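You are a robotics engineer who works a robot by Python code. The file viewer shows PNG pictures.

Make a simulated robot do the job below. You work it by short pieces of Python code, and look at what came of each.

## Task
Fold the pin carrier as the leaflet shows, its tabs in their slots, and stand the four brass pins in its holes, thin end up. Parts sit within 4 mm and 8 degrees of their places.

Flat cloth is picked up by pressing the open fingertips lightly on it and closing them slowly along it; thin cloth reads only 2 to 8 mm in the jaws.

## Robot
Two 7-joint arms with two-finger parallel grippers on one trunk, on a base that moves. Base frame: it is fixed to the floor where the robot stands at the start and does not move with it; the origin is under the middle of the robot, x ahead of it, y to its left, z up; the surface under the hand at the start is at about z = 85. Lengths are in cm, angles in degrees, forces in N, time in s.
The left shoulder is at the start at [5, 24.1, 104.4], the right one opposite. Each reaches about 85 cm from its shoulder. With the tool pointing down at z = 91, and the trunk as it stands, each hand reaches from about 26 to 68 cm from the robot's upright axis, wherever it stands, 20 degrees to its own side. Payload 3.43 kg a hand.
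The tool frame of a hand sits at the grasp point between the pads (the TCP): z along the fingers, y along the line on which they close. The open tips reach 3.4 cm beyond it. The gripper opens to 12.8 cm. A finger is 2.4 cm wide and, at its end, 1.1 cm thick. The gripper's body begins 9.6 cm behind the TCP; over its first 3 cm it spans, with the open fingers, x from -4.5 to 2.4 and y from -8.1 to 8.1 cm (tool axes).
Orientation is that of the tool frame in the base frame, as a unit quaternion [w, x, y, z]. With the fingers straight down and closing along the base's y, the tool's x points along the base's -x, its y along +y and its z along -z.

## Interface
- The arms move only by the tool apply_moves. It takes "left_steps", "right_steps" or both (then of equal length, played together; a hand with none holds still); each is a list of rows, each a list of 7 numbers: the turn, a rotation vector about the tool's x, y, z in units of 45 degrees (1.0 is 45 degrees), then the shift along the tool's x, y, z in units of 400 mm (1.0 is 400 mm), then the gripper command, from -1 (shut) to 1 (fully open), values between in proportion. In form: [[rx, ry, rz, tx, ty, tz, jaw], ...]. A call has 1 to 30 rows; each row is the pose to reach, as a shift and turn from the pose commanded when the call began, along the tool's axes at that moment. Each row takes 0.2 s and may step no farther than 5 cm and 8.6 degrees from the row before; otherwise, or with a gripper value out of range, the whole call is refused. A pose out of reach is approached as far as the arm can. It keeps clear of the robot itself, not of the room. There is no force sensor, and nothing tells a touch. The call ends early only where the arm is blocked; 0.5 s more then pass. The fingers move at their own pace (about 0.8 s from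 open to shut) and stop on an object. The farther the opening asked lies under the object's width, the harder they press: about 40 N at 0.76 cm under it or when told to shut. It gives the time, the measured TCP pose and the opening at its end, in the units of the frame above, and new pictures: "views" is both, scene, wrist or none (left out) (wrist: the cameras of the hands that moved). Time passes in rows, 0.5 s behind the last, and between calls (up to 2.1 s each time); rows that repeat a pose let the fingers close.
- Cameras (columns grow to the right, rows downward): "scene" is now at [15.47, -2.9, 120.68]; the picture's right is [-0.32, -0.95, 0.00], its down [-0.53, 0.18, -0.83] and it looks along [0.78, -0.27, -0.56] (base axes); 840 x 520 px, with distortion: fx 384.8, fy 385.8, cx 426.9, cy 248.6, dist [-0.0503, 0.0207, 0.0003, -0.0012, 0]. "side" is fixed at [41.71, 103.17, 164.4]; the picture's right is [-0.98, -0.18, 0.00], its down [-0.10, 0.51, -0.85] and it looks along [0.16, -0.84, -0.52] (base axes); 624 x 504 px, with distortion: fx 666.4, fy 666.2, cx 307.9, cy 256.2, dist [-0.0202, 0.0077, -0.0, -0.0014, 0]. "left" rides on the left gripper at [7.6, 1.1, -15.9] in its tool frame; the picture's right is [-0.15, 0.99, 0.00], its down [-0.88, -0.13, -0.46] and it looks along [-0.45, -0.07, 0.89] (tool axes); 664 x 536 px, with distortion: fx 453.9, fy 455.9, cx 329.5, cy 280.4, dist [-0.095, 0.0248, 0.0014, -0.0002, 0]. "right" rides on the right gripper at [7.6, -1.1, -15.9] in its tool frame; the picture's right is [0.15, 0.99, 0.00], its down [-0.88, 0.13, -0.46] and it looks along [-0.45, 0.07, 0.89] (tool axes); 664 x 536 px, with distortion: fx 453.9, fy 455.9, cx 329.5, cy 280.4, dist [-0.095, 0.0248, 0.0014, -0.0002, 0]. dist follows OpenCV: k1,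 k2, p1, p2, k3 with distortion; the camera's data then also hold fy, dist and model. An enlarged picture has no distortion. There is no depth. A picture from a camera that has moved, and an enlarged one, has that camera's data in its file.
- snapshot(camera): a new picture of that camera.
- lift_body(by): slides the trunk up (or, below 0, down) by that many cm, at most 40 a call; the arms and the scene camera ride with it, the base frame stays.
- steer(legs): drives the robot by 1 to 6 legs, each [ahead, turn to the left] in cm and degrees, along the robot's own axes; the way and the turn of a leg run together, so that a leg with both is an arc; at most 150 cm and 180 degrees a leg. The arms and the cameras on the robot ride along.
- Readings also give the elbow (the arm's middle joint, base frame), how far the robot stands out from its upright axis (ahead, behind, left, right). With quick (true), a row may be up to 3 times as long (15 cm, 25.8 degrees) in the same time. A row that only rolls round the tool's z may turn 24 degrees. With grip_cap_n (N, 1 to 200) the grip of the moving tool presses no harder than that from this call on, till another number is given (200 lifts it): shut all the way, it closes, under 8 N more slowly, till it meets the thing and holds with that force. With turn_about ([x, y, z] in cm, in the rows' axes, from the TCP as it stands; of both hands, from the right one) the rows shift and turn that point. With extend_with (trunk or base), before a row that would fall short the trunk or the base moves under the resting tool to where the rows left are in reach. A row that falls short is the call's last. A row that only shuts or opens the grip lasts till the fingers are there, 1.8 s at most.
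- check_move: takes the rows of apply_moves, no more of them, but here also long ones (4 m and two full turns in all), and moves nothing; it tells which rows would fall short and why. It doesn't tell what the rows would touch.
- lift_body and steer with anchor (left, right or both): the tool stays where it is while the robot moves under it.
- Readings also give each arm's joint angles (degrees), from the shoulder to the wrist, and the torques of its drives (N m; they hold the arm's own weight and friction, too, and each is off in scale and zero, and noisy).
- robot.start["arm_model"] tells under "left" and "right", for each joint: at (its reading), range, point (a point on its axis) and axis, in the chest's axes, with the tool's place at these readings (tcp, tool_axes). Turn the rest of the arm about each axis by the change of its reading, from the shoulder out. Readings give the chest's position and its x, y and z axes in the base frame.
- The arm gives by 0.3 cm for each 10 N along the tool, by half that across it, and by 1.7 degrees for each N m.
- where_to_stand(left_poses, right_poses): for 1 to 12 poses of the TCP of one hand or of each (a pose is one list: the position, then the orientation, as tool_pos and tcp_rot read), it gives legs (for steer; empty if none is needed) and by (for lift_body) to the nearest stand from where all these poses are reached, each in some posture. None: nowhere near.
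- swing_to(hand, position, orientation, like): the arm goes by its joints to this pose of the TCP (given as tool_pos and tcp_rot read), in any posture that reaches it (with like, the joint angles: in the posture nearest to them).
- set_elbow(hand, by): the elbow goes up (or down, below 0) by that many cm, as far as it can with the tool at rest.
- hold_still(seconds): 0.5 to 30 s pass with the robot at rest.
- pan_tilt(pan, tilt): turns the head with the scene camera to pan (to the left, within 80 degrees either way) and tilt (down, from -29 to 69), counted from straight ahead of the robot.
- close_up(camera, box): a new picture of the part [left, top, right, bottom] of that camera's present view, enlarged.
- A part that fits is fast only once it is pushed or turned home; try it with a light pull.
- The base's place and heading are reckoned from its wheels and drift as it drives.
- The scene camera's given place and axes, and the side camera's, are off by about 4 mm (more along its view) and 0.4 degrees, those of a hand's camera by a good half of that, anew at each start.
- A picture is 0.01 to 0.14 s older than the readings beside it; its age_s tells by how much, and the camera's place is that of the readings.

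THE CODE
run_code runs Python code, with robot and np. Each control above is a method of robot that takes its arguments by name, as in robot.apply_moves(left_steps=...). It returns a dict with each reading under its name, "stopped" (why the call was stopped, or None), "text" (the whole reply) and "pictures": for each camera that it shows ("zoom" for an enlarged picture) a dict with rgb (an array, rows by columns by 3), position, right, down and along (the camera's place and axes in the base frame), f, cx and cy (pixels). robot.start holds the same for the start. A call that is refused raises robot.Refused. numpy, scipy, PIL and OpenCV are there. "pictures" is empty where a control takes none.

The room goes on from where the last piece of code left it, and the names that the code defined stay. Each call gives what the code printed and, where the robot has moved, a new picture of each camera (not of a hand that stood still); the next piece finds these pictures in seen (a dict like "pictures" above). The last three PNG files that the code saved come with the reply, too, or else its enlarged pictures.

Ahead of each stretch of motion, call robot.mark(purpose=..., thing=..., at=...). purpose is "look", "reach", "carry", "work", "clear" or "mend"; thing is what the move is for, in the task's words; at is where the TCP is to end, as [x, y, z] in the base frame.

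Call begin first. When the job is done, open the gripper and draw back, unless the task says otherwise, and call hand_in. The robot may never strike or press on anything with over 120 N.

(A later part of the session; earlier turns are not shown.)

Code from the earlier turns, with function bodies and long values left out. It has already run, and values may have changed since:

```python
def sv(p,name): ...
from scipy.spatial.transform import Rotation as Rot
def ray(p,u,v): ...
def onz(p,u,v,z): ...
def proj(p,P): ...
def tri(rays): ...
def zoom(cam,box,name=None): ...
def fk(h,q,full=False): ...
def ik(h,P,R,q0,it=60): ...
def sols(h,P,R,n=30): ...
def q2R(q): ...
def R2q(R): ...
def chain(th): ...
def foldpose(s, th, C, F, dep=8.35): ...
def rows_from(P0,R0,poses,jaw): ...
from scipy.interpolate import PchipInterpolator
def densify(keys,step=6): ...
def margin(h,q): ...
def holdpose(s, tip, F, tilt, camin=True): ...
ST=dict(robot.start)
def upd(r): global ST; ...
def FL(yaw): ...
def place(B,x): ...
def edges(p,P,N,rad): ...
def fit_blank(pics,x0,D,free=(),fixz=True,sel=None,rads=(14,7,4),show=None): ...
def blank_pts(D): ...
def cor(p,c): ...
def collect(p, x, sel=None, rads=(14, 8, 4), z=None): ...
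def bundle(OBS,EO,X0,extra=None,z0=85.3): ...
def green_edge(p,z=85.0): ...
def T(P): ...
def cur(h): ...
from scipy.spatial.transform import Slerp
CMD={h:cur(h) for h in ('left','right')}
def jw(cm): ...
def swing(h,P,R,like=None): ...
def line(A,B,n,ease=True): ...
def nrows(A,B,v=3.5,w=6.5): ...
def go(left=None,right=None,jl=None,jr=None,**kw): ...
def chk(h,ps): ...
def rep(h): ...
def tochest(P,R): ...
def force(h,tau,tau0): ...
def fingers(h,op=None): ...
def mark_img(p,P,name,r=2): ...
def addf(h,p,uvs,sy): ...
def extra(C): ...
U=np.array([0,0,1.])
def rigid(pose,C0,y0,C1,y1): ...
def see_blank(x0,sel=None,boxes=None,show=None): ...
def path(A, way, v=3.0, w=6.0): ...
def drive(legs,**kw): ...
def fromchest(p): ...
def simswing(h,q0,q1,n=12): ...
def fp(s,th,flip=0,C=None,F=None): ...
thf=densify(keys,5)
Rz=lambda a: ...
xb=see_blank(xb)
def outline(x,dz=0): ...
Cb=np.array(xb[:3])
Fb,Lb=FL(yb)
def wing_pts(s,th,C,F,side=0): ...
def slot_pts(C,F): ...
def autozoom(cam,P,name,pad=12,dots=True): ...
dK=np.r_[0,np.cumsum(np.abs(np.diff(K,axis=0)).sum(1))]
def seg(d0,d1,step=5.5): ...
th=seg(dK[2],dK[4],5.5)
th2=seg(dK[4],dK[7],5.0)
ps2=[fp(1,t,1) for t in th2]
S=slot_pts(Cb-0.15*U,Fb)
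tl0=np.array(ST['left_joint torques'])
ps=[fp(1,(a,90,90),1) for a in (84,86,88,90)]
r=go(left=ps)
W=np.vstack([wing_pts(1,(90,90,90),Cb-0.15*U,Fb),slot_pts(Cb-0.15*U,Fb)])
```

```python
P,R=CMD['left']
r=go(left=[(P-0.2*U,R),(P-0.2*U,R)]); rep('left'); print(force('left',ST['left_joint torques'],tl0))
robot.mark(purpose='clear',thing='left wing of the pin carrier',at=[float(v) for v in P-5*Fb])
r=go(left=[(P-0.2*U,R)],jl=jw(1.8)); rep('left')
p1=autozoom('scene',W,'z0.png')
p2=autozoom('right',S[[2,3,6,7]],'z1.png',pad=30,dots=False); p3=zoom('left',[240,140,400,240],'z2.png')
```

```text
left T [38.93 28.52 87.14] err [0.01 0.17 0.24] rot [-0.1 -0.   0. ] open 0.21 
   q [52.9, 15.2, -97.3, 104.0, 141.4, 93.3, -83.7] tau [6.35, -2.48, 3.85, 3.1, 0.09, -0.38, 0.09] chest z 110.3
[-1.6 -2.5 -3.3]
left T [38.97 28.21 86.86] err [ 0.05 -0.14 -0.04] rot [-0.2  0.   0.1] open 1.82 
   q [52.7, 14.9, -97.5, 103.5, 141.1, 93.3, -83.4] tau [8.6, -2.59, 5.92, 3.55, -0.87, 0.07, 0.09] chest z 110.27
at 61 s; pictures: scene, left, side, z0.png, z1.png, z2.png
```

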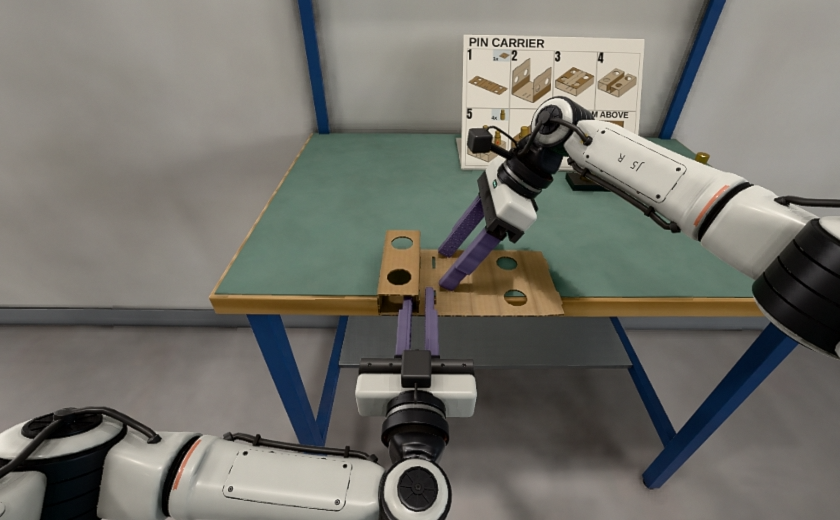

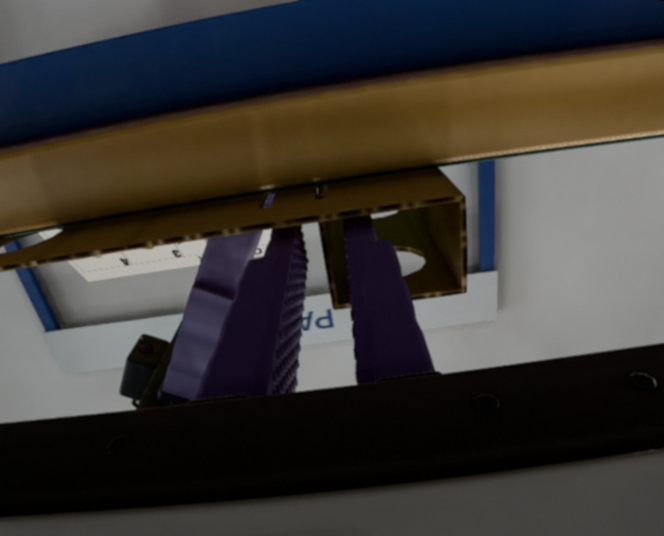

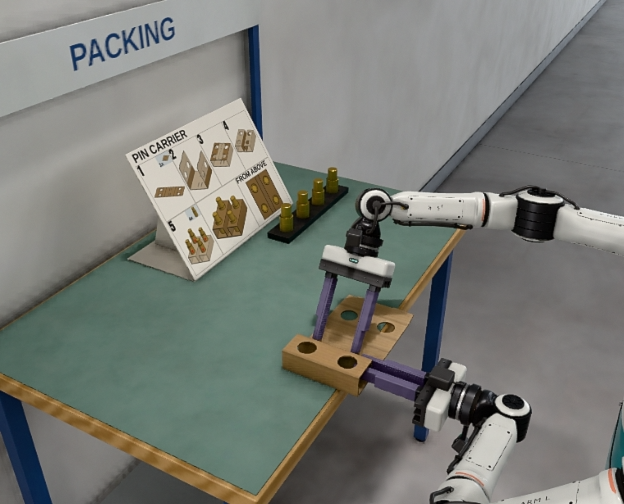

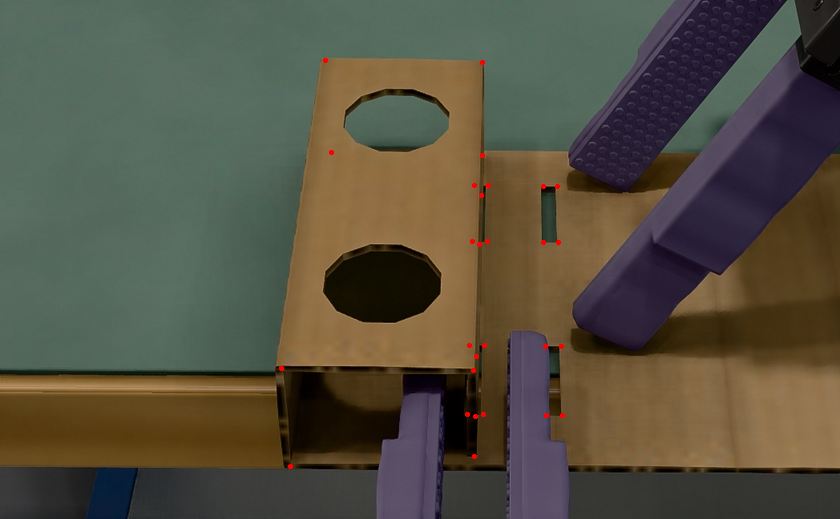

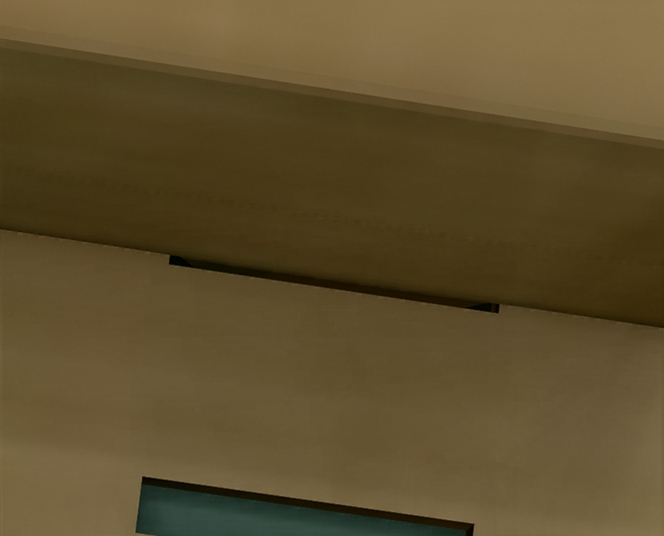

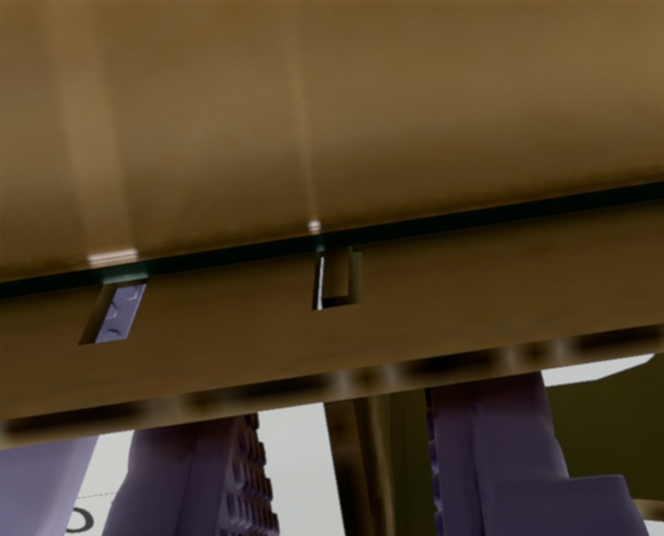

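```python
def swingcheck(h,q0,q1,n=25):
    Pa=fk(h,q0)[0]; Pb=fk(h,q1)[0]; d=(Pb-Pa); dev=0; low=1e9; tips=[]
    for t in np.linspace(0,1,n):
        p,R=fk(h,np.array(q0)*(1-t)+np.array(q1)*t); k=np.clip((p-Pa)@d/(d@d),0,1)
        dev=max(dev,np.linalg.norm(p-Pa-k*d)); low=min(low,p[2]); tips.append(T(fromchest(p+3.4*R[:,2])))
    tips=np.array(tips); over=tips[tips[:,0]>36]
    return round(dev,1),round(min(Pa[2],Pb[2])-low,1),(over[:,2].min() if len(over) else 999)
def track(h,ps,q=None):
    q=np.array(ST[h+'_joint angles']) if q is None else q; em=0
    for P,R in ps: q,e=ik(h,*tochest(P,R),q,30); em=max(em,e)
    return q,em
def options(h,q0,pose,n=40,show=6):
    out=[]
    for q in sols(h,*tochest(*pose),n):
        out.append((np.abs(q-q0).max(),q,swingcheck(h,q0,q),margin(h,q)))
    out.sort(key=lambda o:max(o[2][0]/20,o[2][1]/5,0.8)*1000+o[0])
    for o in out[:show]: print('  ',o[1].round(0),o[2],round(o[3]))
    return out
def webpose(C,F,depth,tilt=15):
    # left hand, fingers through the holes of the left tube; depth of the tips under the top, along the tool
    L=np.cross(U,F); t=np.radians(tilt); z=-(np.cos(t)*U+np.sin(t)*L); x=-np.cos(t)*L+np.sin(t)*U
    return C+3.9*L+3.85*U+(depth-3.4)*z, np.stack([x,np.cross(z,x),z],1)
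P,R=CMD['left']
outL=path((P,R),[(P-4.5*Fb+0.3*U,R),(P-5.5*Fb+9*U+5*Lb,R)])
qL,e=track('left',outL); print(qL.round(0),e)
hovL=webpose(Cb,Fb,-7)
print('rows only:',chk('left',outL+[(hovL[0]+3*U-6*Fb,Slerp([0,1],Rot.from_matrix([R,hovL[1]]))(0.5).as_matrix()),hovL]))
oL=options('left',qL,hovL)
P,R=CMD['right']
outR=path((P,R),[(P+3*U-0.5*Lb,R),(P+10*U-6*Lb-3*Fb,R)])
qR,e=track('right',outR); print(qR.round(0),e)
Cm=Cb-0.15*U
for flip in (0,1):
    P0,R0r=fp(-1,(0,0,0),flip); hiR=(P0-1*Fb+11*U-4*Lb,R0r); print('flip',flip); options('right',qR,hiR,show=8)
```

```text
[ 57.  25. -95. 129. 144. 104. -95.] 1.904514345607077e-05
rows only: left hand would fall short: row 7, 8 (row 7: the arm would meet the robot's body; short by 2.4 cm and 15.0 degrees; another posture of the arm reaches the last pose; with extend_with the robot looks for a place from which the rows are in reach)
   [ 112.    7. -118.   43.  135.  -82.  120.] (np.float64(22.9), np.float64(5.5), np.float64(88.35)) 29
   [ 116.    4. -133.   43.  -29.   79.  -65.] (np.float64(24.5), np.float64(0.0), np.float64(93.2)) 14
   [101.   9. -87.  43. 106. -92. 126.] (np.float64(23.8), np.float64(0.0), np.float64(93.59)) 23
   [100.   9. -84.  43. 104. -93. 126.] (np.float64(23.9), np.float64(0.0), np.float64(93.85)) 22
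   [ 111.    8. -114.   43.  -48.   83.  -59.] (np.float64(26.2), np.float64(0.0), np.float64(93.98)) 31
   [  93.    8.  -65.   43.   86. -100.  127.] (np.float64(25.6), np.float64(0.0), np.float64(95.45)) 15
[ 92.  28. -76.  61. -71.  87. -55.] 3.671800291373339e-05
flip 0
   [  61.   62.  -94.  135.  -33.  -77. -170.] (np.float64(9.9), np.float64(0.0), np.float64(94.56)) 2
   [  62.   62.  -94.  135.  -33.  -77. -170.] (np.float64(9.9), np.float64(0.0), np.float64(94.56)) 2
   [  62.   62.  -94.  135.  -33.  -77. -170.] (np.float64(9.9), np.float64(0.0), np.float64(94.57)) 2
   [  64.   62.  -97.  135.  -32.  -78. -169.] (np.float64(9.9), np.float64(0.0), np.float64(94.61)) 3
   [  65.   62.  -98.  135.  -32.  -78. -168.] (np.float64(9.9), np.float64(0.0), np.float64(94.63)) 4
   [  66.   62.  -99.  135.  -32.  -78. -168.] (np.float64(9.9), np.float64(0.0), np.float64(94.64)) 4
   [  77.   60. -111.  135.  -31.  -81. -163.] (np.float64(10.3), np.float64(0.0), np.float64(94.76)) 9
   [  96.   54. -132.  135.  -27.  -87. -152.] (np.float64(11.6), np.float64(0.0), np.float64(94.85)) 9
flip 1
   [ 18.  53. -46. 135. -34. -63. -12.] (np.float64(11.6), np.float64(0.0), np.float64(93.93)) 9
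   [ 19.  53. -46. 135. -34. -63. -12.] (np.float64(11.6), np.float64(0.0), np.float64(93.93)) 9
   [ 65.  62. -98. 135. -32. -78.  12.] (np.float64(9.9), np.float64(0.0), np.float64(94.63)) 9
   [  99.   52. -136.  135.  -26.  -89.   31.] (np.float64(12.1), np.float64(0.0), np.float64(94.85)) 9
   [ -4.  22. -15. 135. -24. -44. -52.] (np.float64(21.0), np.float64(0.0), np.float64(94.15)) 9
   [ 19.  53. -47. 135. 146.  64. 169.] (np.float64(28.3), np.float64(0.0), np.float64(94.85)) 3
   [ 20.  54. -47. 135. 146.  64. 169.] (np.float64(28.3), np.float64(0.0), np.float64(94.85)) 3
   [ -1.  29. -20. 135. 152.  48. 139.] (np.float64(29.6), np.float64(0.0), np.float64(94.85)) 9
at 61 s; pictures: scene, side
```

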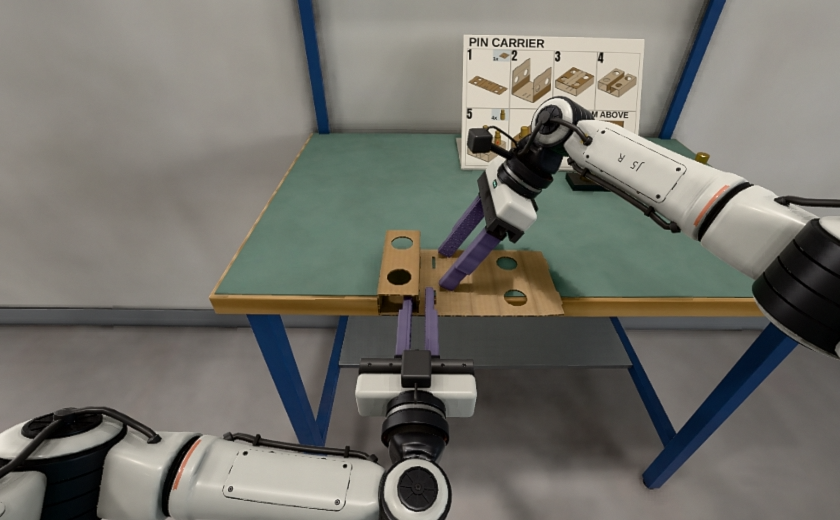

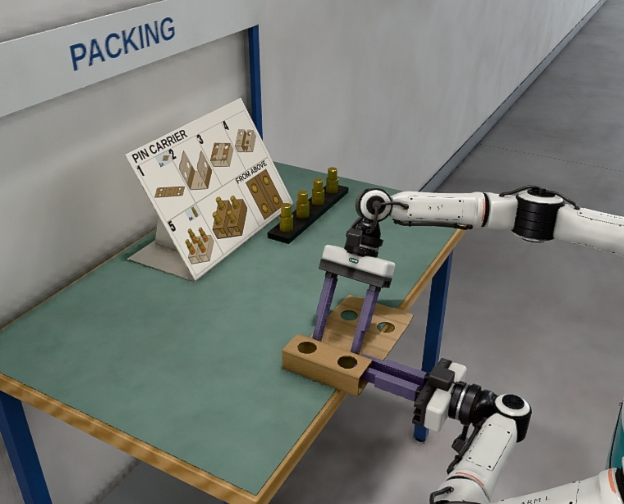

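```python
P,R=CMD['left']
for dl,du,df,pitch in ((5,9,-5.5,0),(14,10,-2,0),(14,9,-2,25),(20,10,0,30),(10,10,-2,40)):
    Rs=Rot.from_rotvec(np.radians(pitch)*Lb).as_matrix()@R
    o=path((P,R),[(P-4.5*Fb+0.3*U,R),(P+df*Fb+du*U+dl*Lb,Rs)]); qL,e=track('left',o)
    print(dl,du,df,pitch,qL.round(0),round(e,3),chk('left',o)[:100])
    for dep in (-7,-12):
        hv=webpose(Cb-2*Fb,Fb,dep)
        for like in ([111,8,-114,43,-48,83,-59],[101,9,-87,43,106,-92,126]):
            q,e=ik('left',*tochest(*hv),like); print('     ',dep,q.round(0),[float(v) for v in swingcheck('left',qL,q)])
```

```text
5 9 -5.5 0 [ 57.  25. -95. 129. 144. 104. -95.] 0.0 every row is in reach
      -7 [ 113.   12. -114.   54.  -48.   80.  -55.] [27.6, 0.0, 94.51]
      -7 [101.  14. -87.  54. 106. -91. 131.] [23.7, 0.0, 93.85]
      -12 [ 116.   11. -113.   49.  -47.   87.  -57.] [27.9, 0.0, 95.9]
      -12 [105.  13. -85.  49. 108. -96. 129.] [24.1, 0.0, 95.9]
14 10 -2 0 [ 62.  45. -93. 134. 149.  90. -88.] 0.0 every row is in reach
      -7 [ 113.   12. -114.   54.  -48.   80.  -55.] [29.4, 0.0, 94.77]
      -7 [101.  14. -87.  54. 106. -91. 131.] [16.5, 0.0, 94.34]
      -12 [ 116.   11. -113.   49.  -47.   87.  -57.] [27.9, 0.0, 96.9]
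      -12 [105.  13. -85.  49. 108. -96. 129.] [17.1, 0.0, 96.9]
14 9 -2 25 [  13.   -5.  -21.  137.  161.   88. -170.] 0.0 every row is in reach
      -7 [ 113.   12. -114.   54.  -48.   80.  -55.] [41.2, 0.0, 94.46]
      -7 [101.  14. -87.  54. 106. -91. 131.] [34.6, 0.0, 94.46]
      -12 [ 116.   11. -113.   49.  -47.   87.  -57.] [38.7, 0.0, 94.46]
      -12 [105.  13. -85.  49. 108. -96. 129.] [33.8, 0.0, 94.46]
20 10 0 30 [  20.    1.  -19.  134.  163.   95. -165.] 0.134 left hand would fall short: row 10, 11 (row 10: the arm would meet the robot's body; short by 2.5 cm
      -7 [ 113.   12. -114.   54.  -48.   80.  -55.] [40.9, 0.0, 94.81]
      -7 [101.  14. -87.  54. 106. -91. 131.] [33.1, 0.0, 94.81]
      -12 [ 116.   11. -113.   49.  -47.   87.  -57.] [38.1, 0.0, 94.81]
      -12 [105.  13. -85.  49. 108. -96. 129.] [32.0, 0.0, 94.81]
10 10 -2 40 [  29.  -13.  -23.  128.  159.  111. -170.] 0.0 every row is in reach
      -7 [ 113.   12. -114.   54.  -48.   80.  -55.] [41.2, 0.0, 94.71]
      -7 [101.  14. -87.  54. 106. -91. 131.] [37.9, 0.0, 94.71]
      -12 [ 116.   11. -113.   49.  -47.   87.  -57.] [40.2, 0.0, 94.71]
      -12 [105.  13. -85.  49. 108. -96. 129.] [36.7, 0.0, 94.71]
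at 61 s; pictures: scene, side
```

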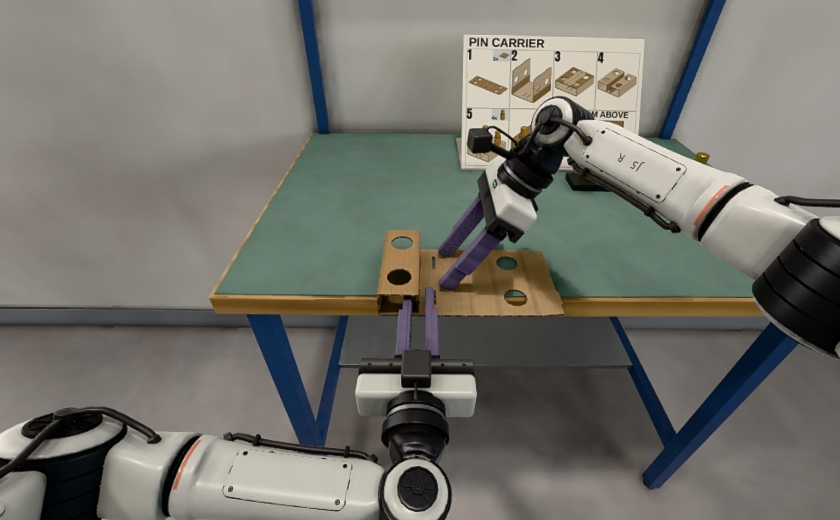

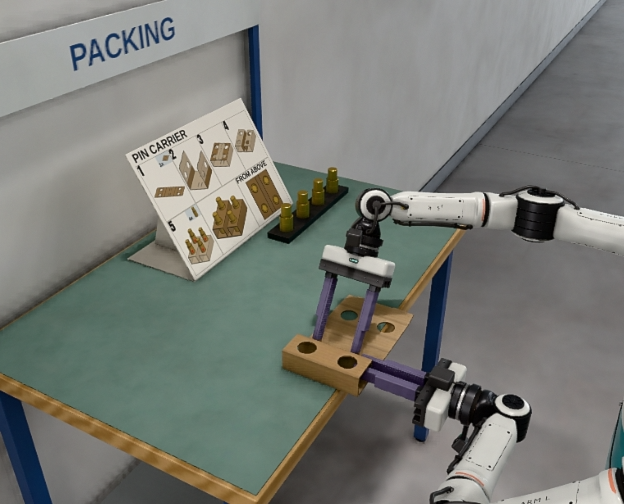

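```python
def resample(ps,A,n):
    W=[A]+ps; s=np.arange(len(W)); fP=PchipInterpolator(s,np.array([p for p,_ in W])); S=Slerp(s,Rot.from_matrix([r for _,r in W]))
    return [(fP(k),S(min(k,s[-1])).as_matrix()) for k in np.linspace(0,s[-1],n+1)[1:]]
P,R=CMD['left']
oL=line((P,R),(P-4.2*Fb+0.3*U,R),3,False); oL+=path(oL[-1],[(P-5.0*Fb+4*U+3*Lb,R),(P-2*Fb+10*U+14*Lb,R)])
oR=resample(outR,CMD['right'],len(oL)); n=len(oL)
print(n,chk('left',oL),chk('right',oR))
robot.mark(purpose='clear',thing='pin carrier',at=[float(v) for v in oL[-1][0]])
r=go(left=oL,right=oR,jl=np.interp(np.arange(n),[3,n-3],[jw(1.8),jw(7.0)]),jr=np.interp(np.arange(n),[2,n-3],[jw(6.8),jw(2.5)]))
rep('left'); rep('right')
P0,R0r=fp(-1,(0,0,0),0); hiR=(P0-1*Fb+11*U-4*Lb,R0r)
qr,e=ik('right',*tochest(*hiR),[8,40,-33,135,-33,-55,155]); print(qr.round(0),e,swingcheck('right',ST['right_joint angles'],qr))
hovL=webpose(Cb-1*Fb,Fb,-6.5)
ql,e=ik('left',*tochest(*hovL),[101,14,-87,54,106,-91,131]); print(ql.round(0),e,swingcheck('left',ST['left_joint angles'],ql))
```

```text
10 every row is in reach every row is in reach
left T [37.09 42.26 96.88] err [ 0.09 -0.11 -0.02] rot [ 0.3 -0.2  0.1] open 6.98 
   q [50.5, 44.9, -82.0, 134.3, 146.2, 85.6, -94.3] tau [7.11, 1.11, 5.94, 3.47, -0.8, -0.01, 0.05] chest z 110.34
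right T [45.56 16.65 97.94] err [-0.02  0.17  0.15] rot [-0.1  0.1  0.3] open 3.73 
   q [91.5, 28.0, -75.8, 60.9, -71.2, 86.6, -55.0] tau [15.4, 0.13, 6.28, 0.77, 0.35, -0.41, 0.02] chest z 110.34
[  6.  43. -31. 135. -33. -56. 155.] 9.119787848116748e-06 (np.float64(14.1), np.float64(0.0), np.float64(94.1))
[100.  12. -87.  49. 106. -91. 129.] 3.285027770919273e-05 (np.float64(16.5), np.float64(0.9), np.float64(93.32))
at 64 s; pictures: scene, right, left, side
```

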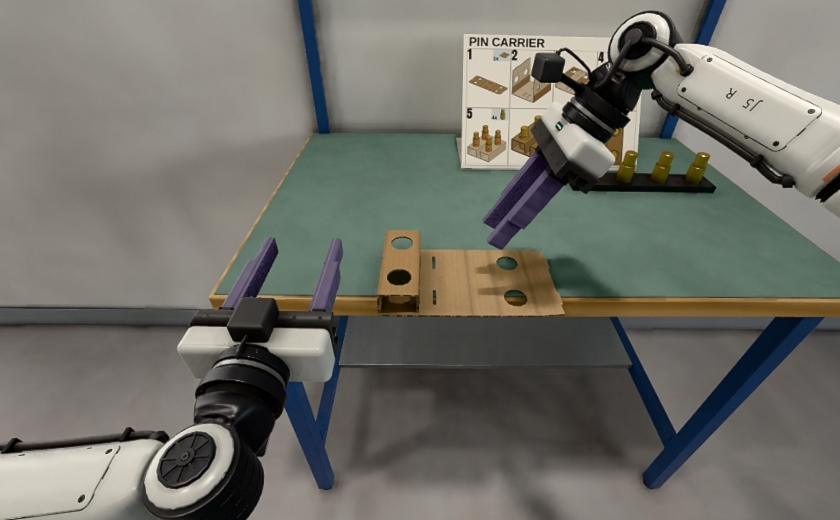

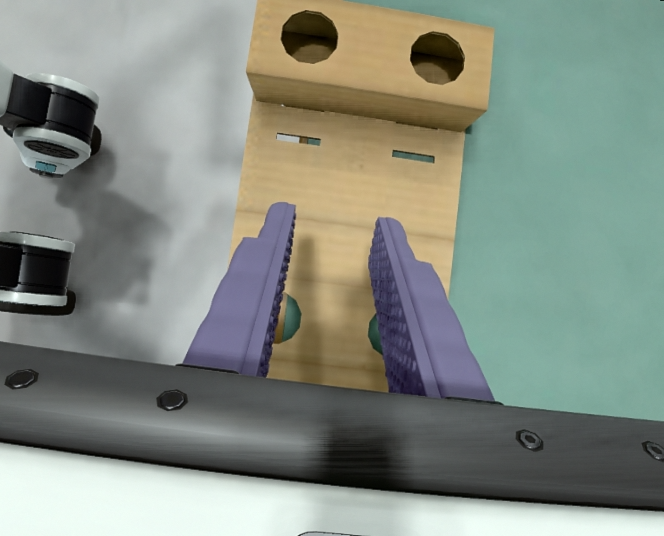

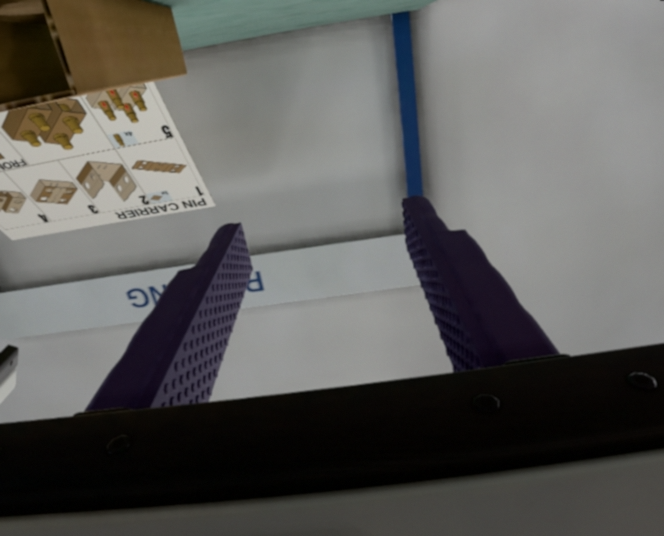

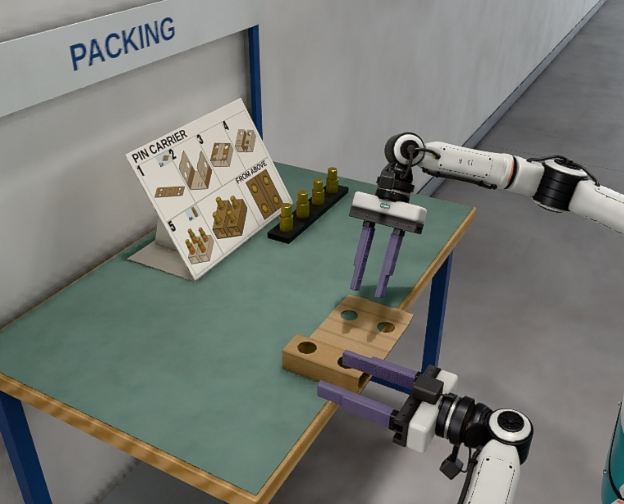

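```python
robot.mark(purpose='reach',thing='right end flap of the pin carrier',at=[float(v) for v in P0])
r=swing('right',*hiR,like=qr); rep('right')
robot.mark(purpose='reach',thing='left tube of the pin carrier',at=[float(v) for v in webpose(Cb,Fb,1.4)[0]])
r=swing('left',*hovL,like=ql); rep('left')
selR=lambda B:(B[:,0]<0.5)
xb=see_blank(xb,sel=selR,show=['z0.png','z1.png']); print(T(xb[:3]),xb[3])
```

```text
right T [37.82  5.34 96.19] err [ 0.02 -0.01  0.04] rot [-0.   0.1  0.2] open 2.57 
   q [90.8, 54.5, -129.7, 133.9, 149.4, 87.0, 27.6] tau [9.73, 0.13, 5.44, 1.93, -1.09, 0.51, -0.01] chest z 111.88
left T [46.18 33.79 98.47] err [ 0.03  0.13 -0.24] rot [ 0.1  0.1 -0.2] open 6.98 
   q [97.9, 12.7, -84.9, 50.9, 103.5, -90.6, 129.8] tau [13.4, -0.19, 5.88, -0.19, 0.14, 0.17, 0.03] chest z 111.74
fit [ 53.42  10.41  85.3  -19.22] n 187 med 0.33 {}
[47.11 27.25 85.3 ] -19.22283123923743
at 75 s; pictures: scene, right, left, side, z0.png, z1.png
```

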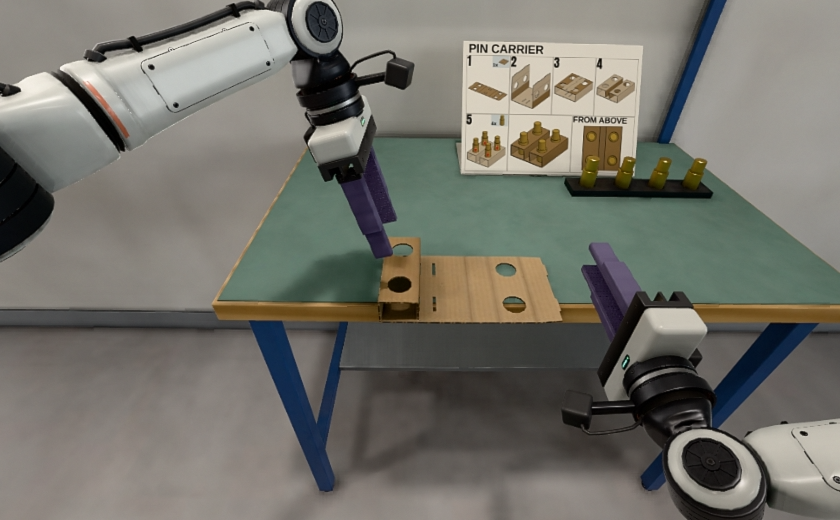

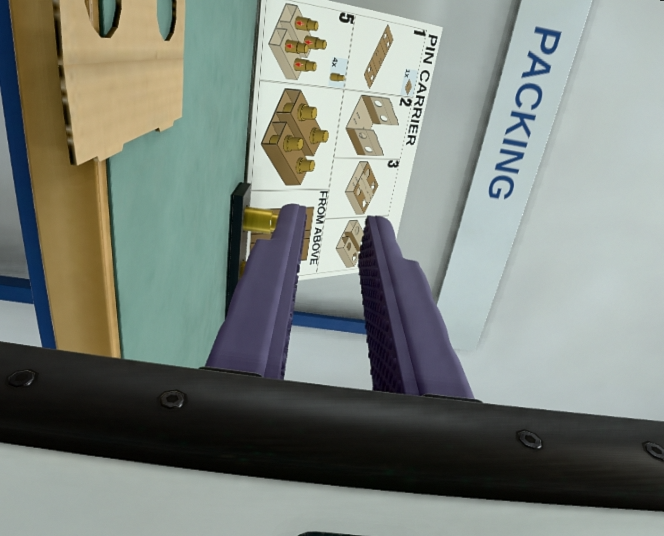

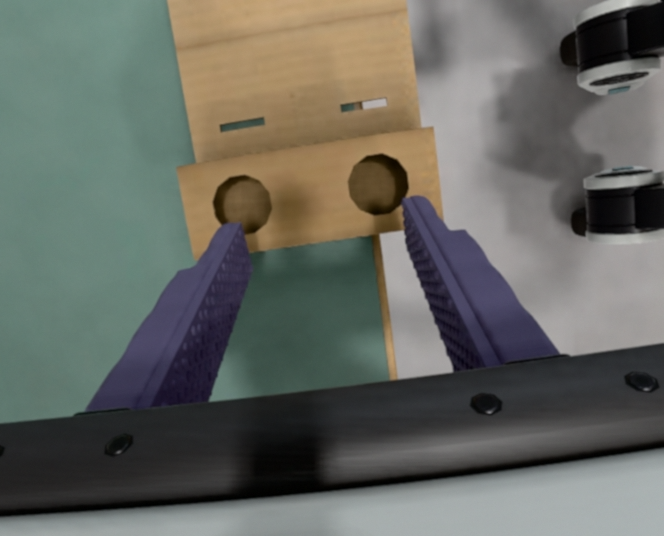

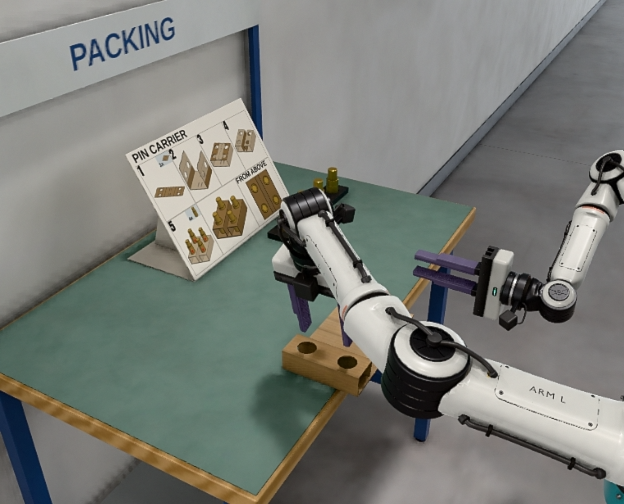

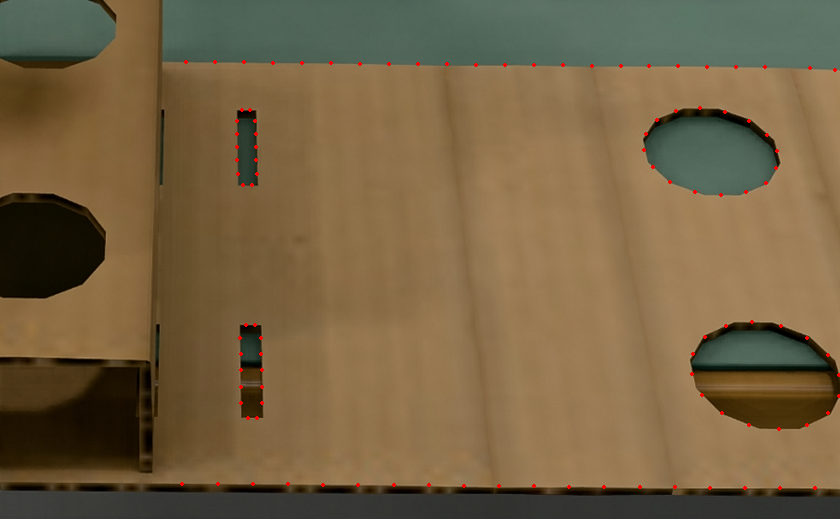

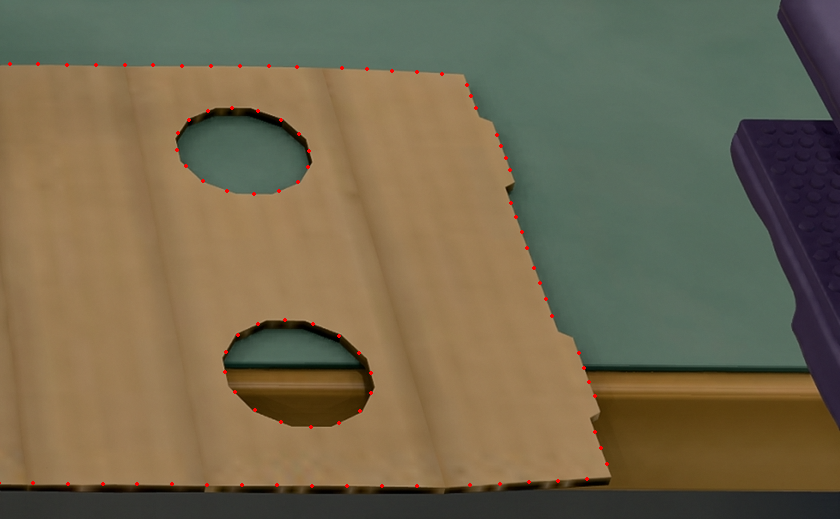

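```python
Cb=np.array(xb[:3]); yb=xb[3]; Fb,Lb=FL(yb); Cm=Cb-0.15*U
P0,R0f=fp(-1,(0,0,0),1)
ps=path(CMD['right'],[(P0-3.8*Fb+5*U-2*Lb,R0r@Rz(90)),(P0-4.5*Fb,R0r@Rz(179))],w=6.8)
n=len(ps); pl=line(CMD['left'],webpose(Cb-0.1*Lb,Fb,-1.0),8); pl+=[pl[-1]]*(n-8)
print(n,chk('right',ps),chk('left',pl[:8]+[webpose(Cb,Fb,1.6)]))
robot.mark(purpose='reach',thing='right end flap and left tube of the pin carrier',at=[float(v) for v in P0])
r=go(left=pl,right=ps); rep('left'); rep('right')
Pl,Rl=cur('left'); fl=fingers('left'); kk=(fl[:,2]-89.15)/-Rl[2,2]
holes=np.array([Cb+3.9*Lb+4.0*U+v*Fb+1.73*(np.cos(a)*Fb+np.sin(a)*Lb) for v in(-4,4) for a in np.arange(8)*np.pi/4])
p=autozoom('left',np.vstack([fl,fl+kk[:,None]*Rl[:,2],holes]),'z0.png'); pL1=p
p=autozoom('scene',np.vstack([fl,holes]),'z1.png')
def outlineR(x,dz=0):
    B=np.array([(-u,v,0,0) for u,v in [(19.85,-7.2),(16,-7.5),(19.85,7.2),(20.15,-5.3),(20.15,-2.7)]]); return place(B,x)[0]+dz*U
p=autozoom('right',np.vstack([fingers('right'),outlineR(xb),outlineR(xb,-.3)]),'z2.png')
```

```text
28 every row is in reach every row is in reach
left T [47.19 32.17 93.37] err [ 0.06 -0.02 -0.03] rot [0.1 0.2 0. ] open 6.98 
   q [92.7, 9.7, -85.7, 47.7, 100.7, -86.0, 128.0] tau [13.74, 0.03, 5.8, 0.62, 0.12, 0.15, 0.04] chest z 111.88
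right T [34.24  9.33 85.1 ] err [-0.11 -0.06 -0.05] rot [ 0.2 -0.  -0.1] open 2.57 
   q [-8.9, 31.1, -36.3, 121.3, 112.7, 45.0, 173.1] tau [4.5, 2.45, 2.58, 6.35, -0.9, -0.04, -0.03] chest z 111.88
at 82 s; pictures: scene, right, left, side, z0.png, z1.png, z2.png
```

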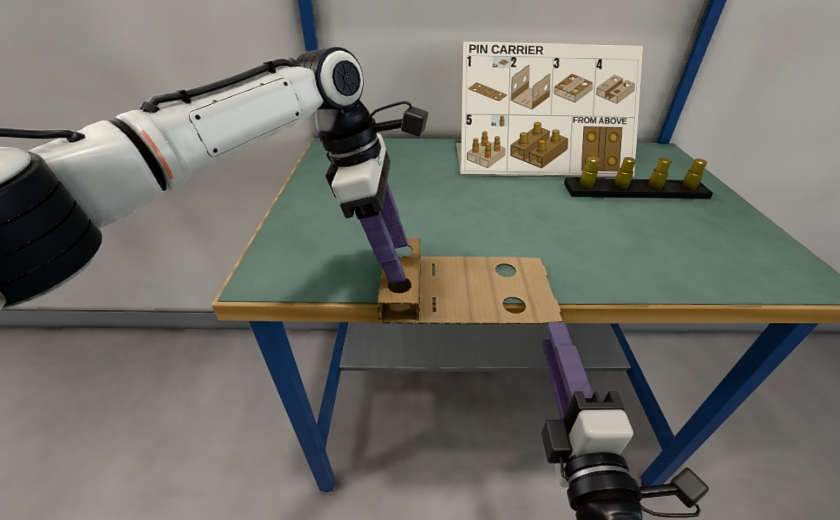

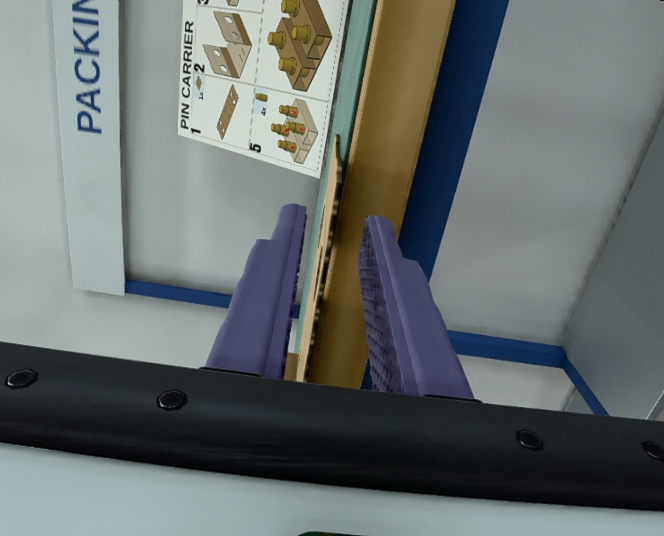

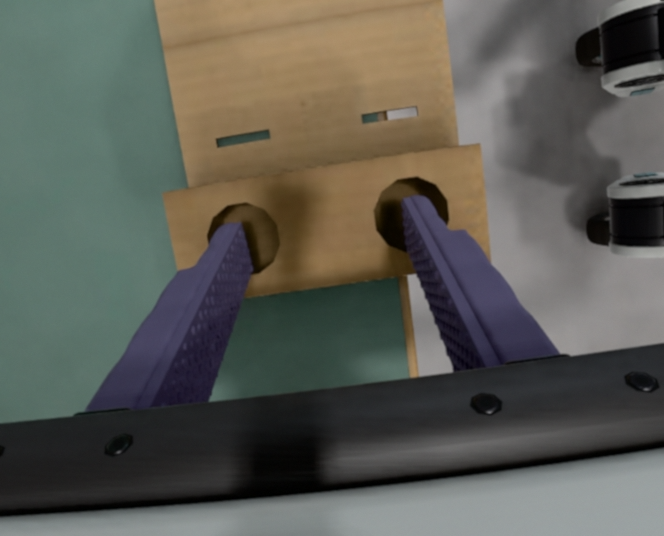

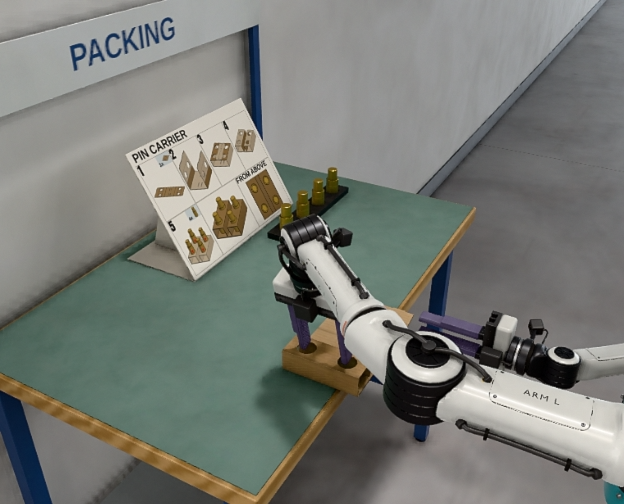

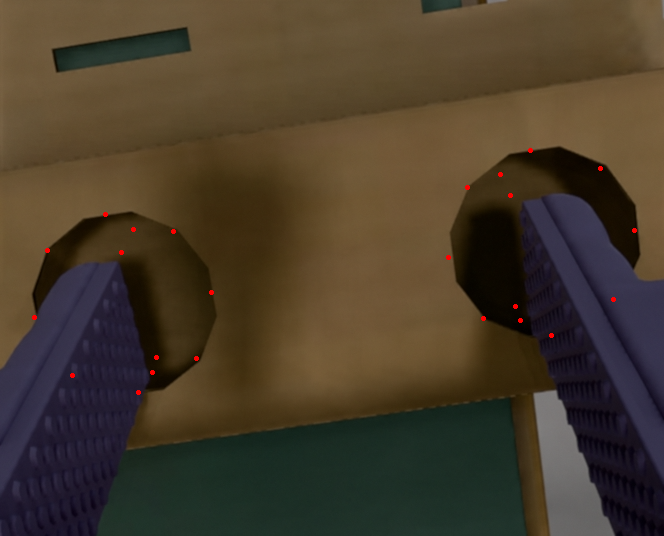

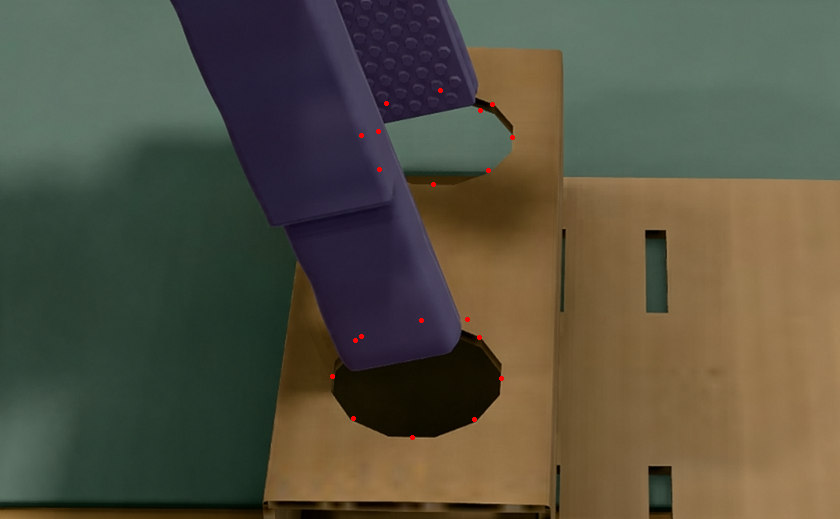

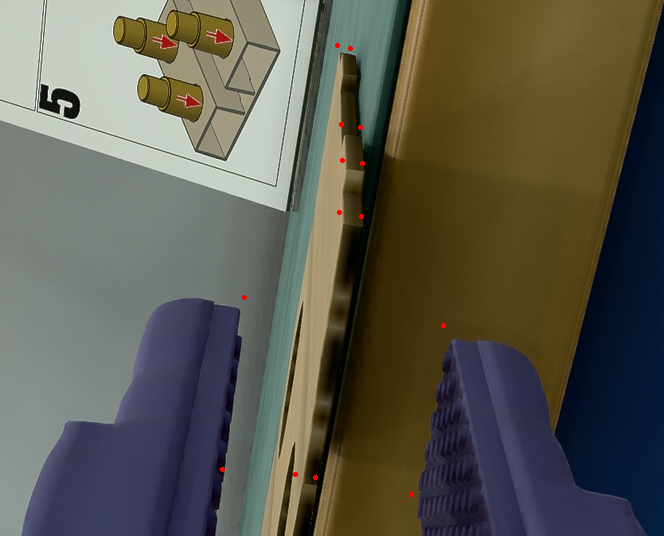

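```python
Pw,Rw=webpose(Cb-0.1*Lb+0.05*Fb,Fb,1.4)
tl0=np.array(ST['left_joint torques'])
r=go(left=line(CMD['left'],(Pw,Rw),4)); rep('left')
r=go(left=[(Pw,Rw)],jl=jw(4.6),grip_cap_n=15); rep('left')
r=go(left=line(CMD['left'],(Pw-0.5*U,Rw),2)); rep('left'); print(force('left',ST['left_joint torques'],tl0))
xb=see_blank(xb,sel=selR,show=['z0.png','z1.png']); print(T(xb[:3]),xb[3])
p=autozoom('right',np.vstack([fingers('right'),outlineR(xb),outlineR(xb,-.3)]),'z2.png')
```

```text
left T [47.22 31.54 91.24] err [ 0.04 -0.02  0.16] rot [0.1 0.2 0. ] open 6.98 
   q [90.6, 9.0, -85.9, 47.5, 99.5, -84.0, 128.0] tau [13.29, 0.57, 5.86, 0.8, 0.11, 0.21, 0.02] chest z 111.88
left T [47.23 31.58 91.23] err [0.05 0.01 0.15] rot [0.1 0.2 0. ] open 5.37 
   q [90.6, 9.0, -86.0, 47.5, 99.5, -84.1, 128.0] tau [13.8, -0.43, 5.6, 0.39, 0.11, 0.13, 0.06] chest z 111.88
left T [47.23 31.58 91.23] err [0.05 0.01 0.65] rot [0.1 0.2 0. ] open 5.37 
   q [90.5, 8.9, -85.9, 47.3, 99.3, -84.1, 127.9] tau [10.01, 0.0, 3.45, 0.79, -0.07, 0.16, 0.01] chest z 111.72
[ 0.3 -0.3 -7.1]
fit [ 53.5   10.36  85.3  -19.26] n 188 med 0.38 {}
[47.21 27.23 85.3 ] -19.256308663673057
at 86 s; pictures: scene, left, side, z0.png, z1.png, z2.png
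```

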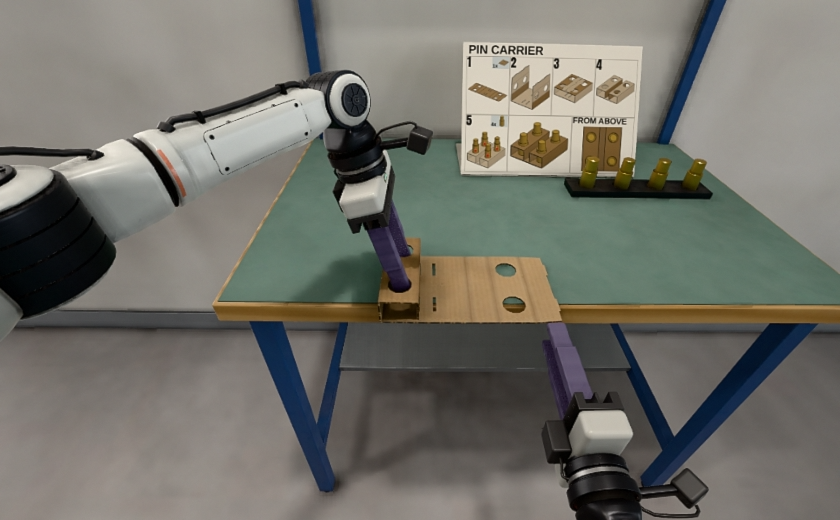

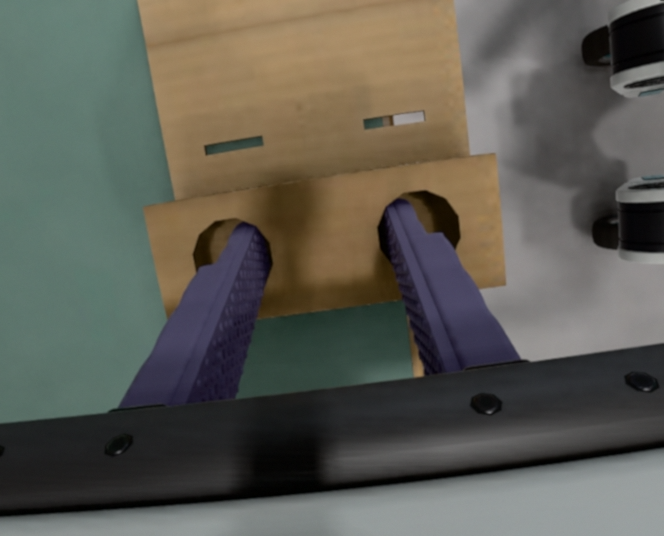

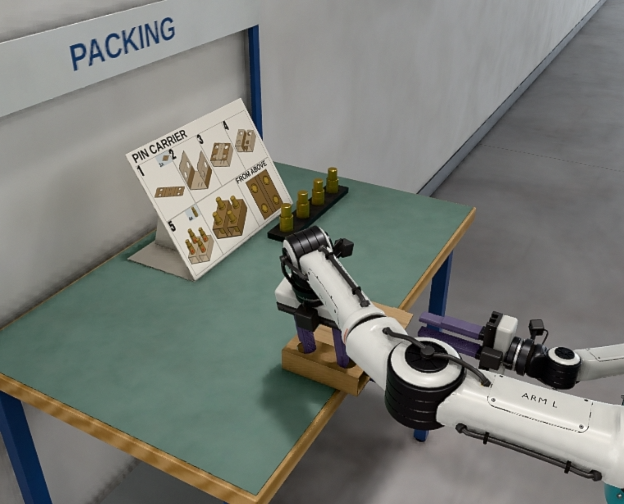

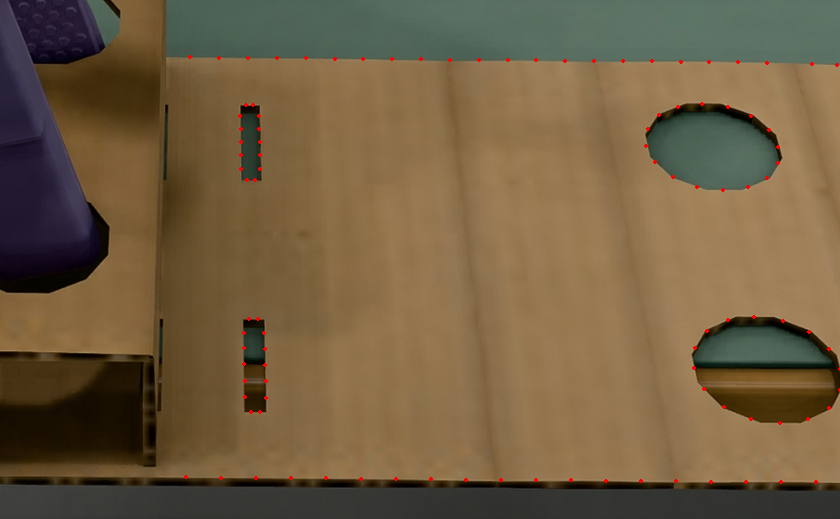

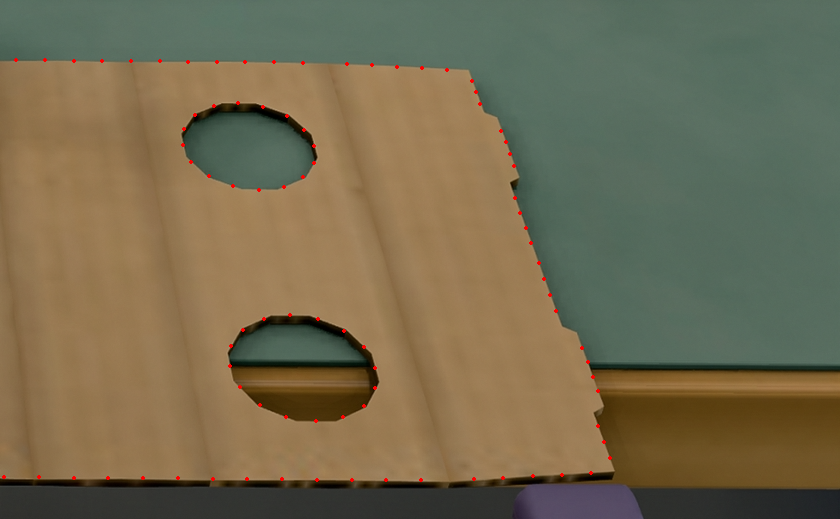

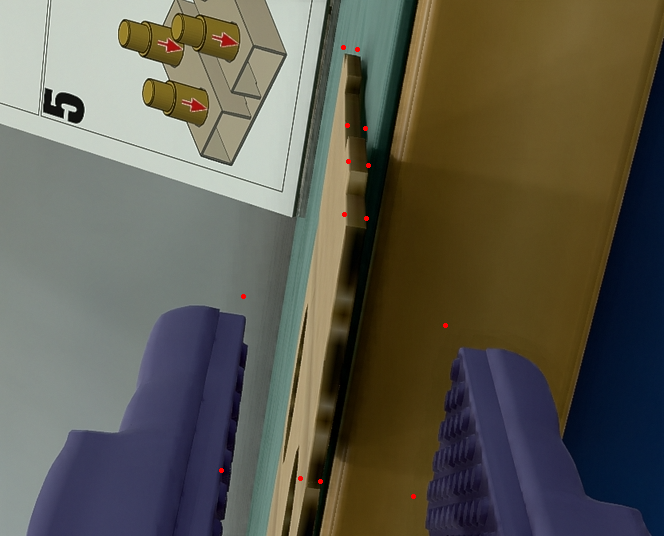

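```python
Cb=np.array(xb[:3]); yb=xb[3]; Fb,Lb=FL(yb); Cm=Cb-0.15*U
P0,R0f=fp(-1,(0,0,0),1)
robot.mark(purpose='reach',thing='right end flap of the pin carrier',at=[float(v) for v in P0])
ps=line(CMD['right'],(P0,R0f),5)
r=go(right=ps); rep('right')
r=go(right=[(P0,R0f)],jr=-1,grip_cap_n=15); rep('right'); rep('left')
p=autozoom('scene',np.vstack([fingers('right'),outlineR(xb)[[0,1,3,4]]]),'z0.png')
p=autozoom('right',np.vstack([fingers('right'),outlineR(xb),outlineR(xb,-.3)]),'z1.png')
th=seg(0,dK[3],5.5); ps=[fp(-1,t,1) for t in th]; print(len(ps),chk('right',ps))
print(track('right',[fp(-1,t,1) for t in thf]))
```

```text
right T [38.91  9.4  85.16] err [-0.02  0.04  0.01] rot [-0.1  0.1 -0.1] open 2.57 
   q [-6.0, 22.0, -28.5, 115.0, 118.4, 35.5, 165.3] tau [4.65, 1.46, 2.42, 6.61, -0.77, -0.26, 0.03] chest z 111.67
right T [38.84  9.3  85.25] err [-0.09 -0.07  0.1 ] rot [ 0.1 -0.   0. ] open 0.2 
   q [-5.9, 22.0, -28.3, 114.8, 118.2, 35.1, 165.6] tau [5.21, 0.57, 2.41, 6.05, -0.74, -0.46, 0.0] chest z 111.67
left T [47.23 31.57 91.23] err [0.05 0.   0.65] rot [ 0.2  0.1 -0.1] open 5.37 
   q [90.4, 8.9, -85.6, 47.3, 99.1, -84.2, 128.1] tau [10.19, -0.42, 3.33, 0.72, -0.05, 0.07, 0.05] chest z 111.67
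28 every row is in reach
(array([  59.91940566,   15.13271198, -106.74956306,  103.411307  ,
        146.76355976,   97.24060174,  -75.2621332 ]), np.float64(7.963505807254588e-05))
at 91 s; pictures: scene, right, side, z0.png, z1.png
```

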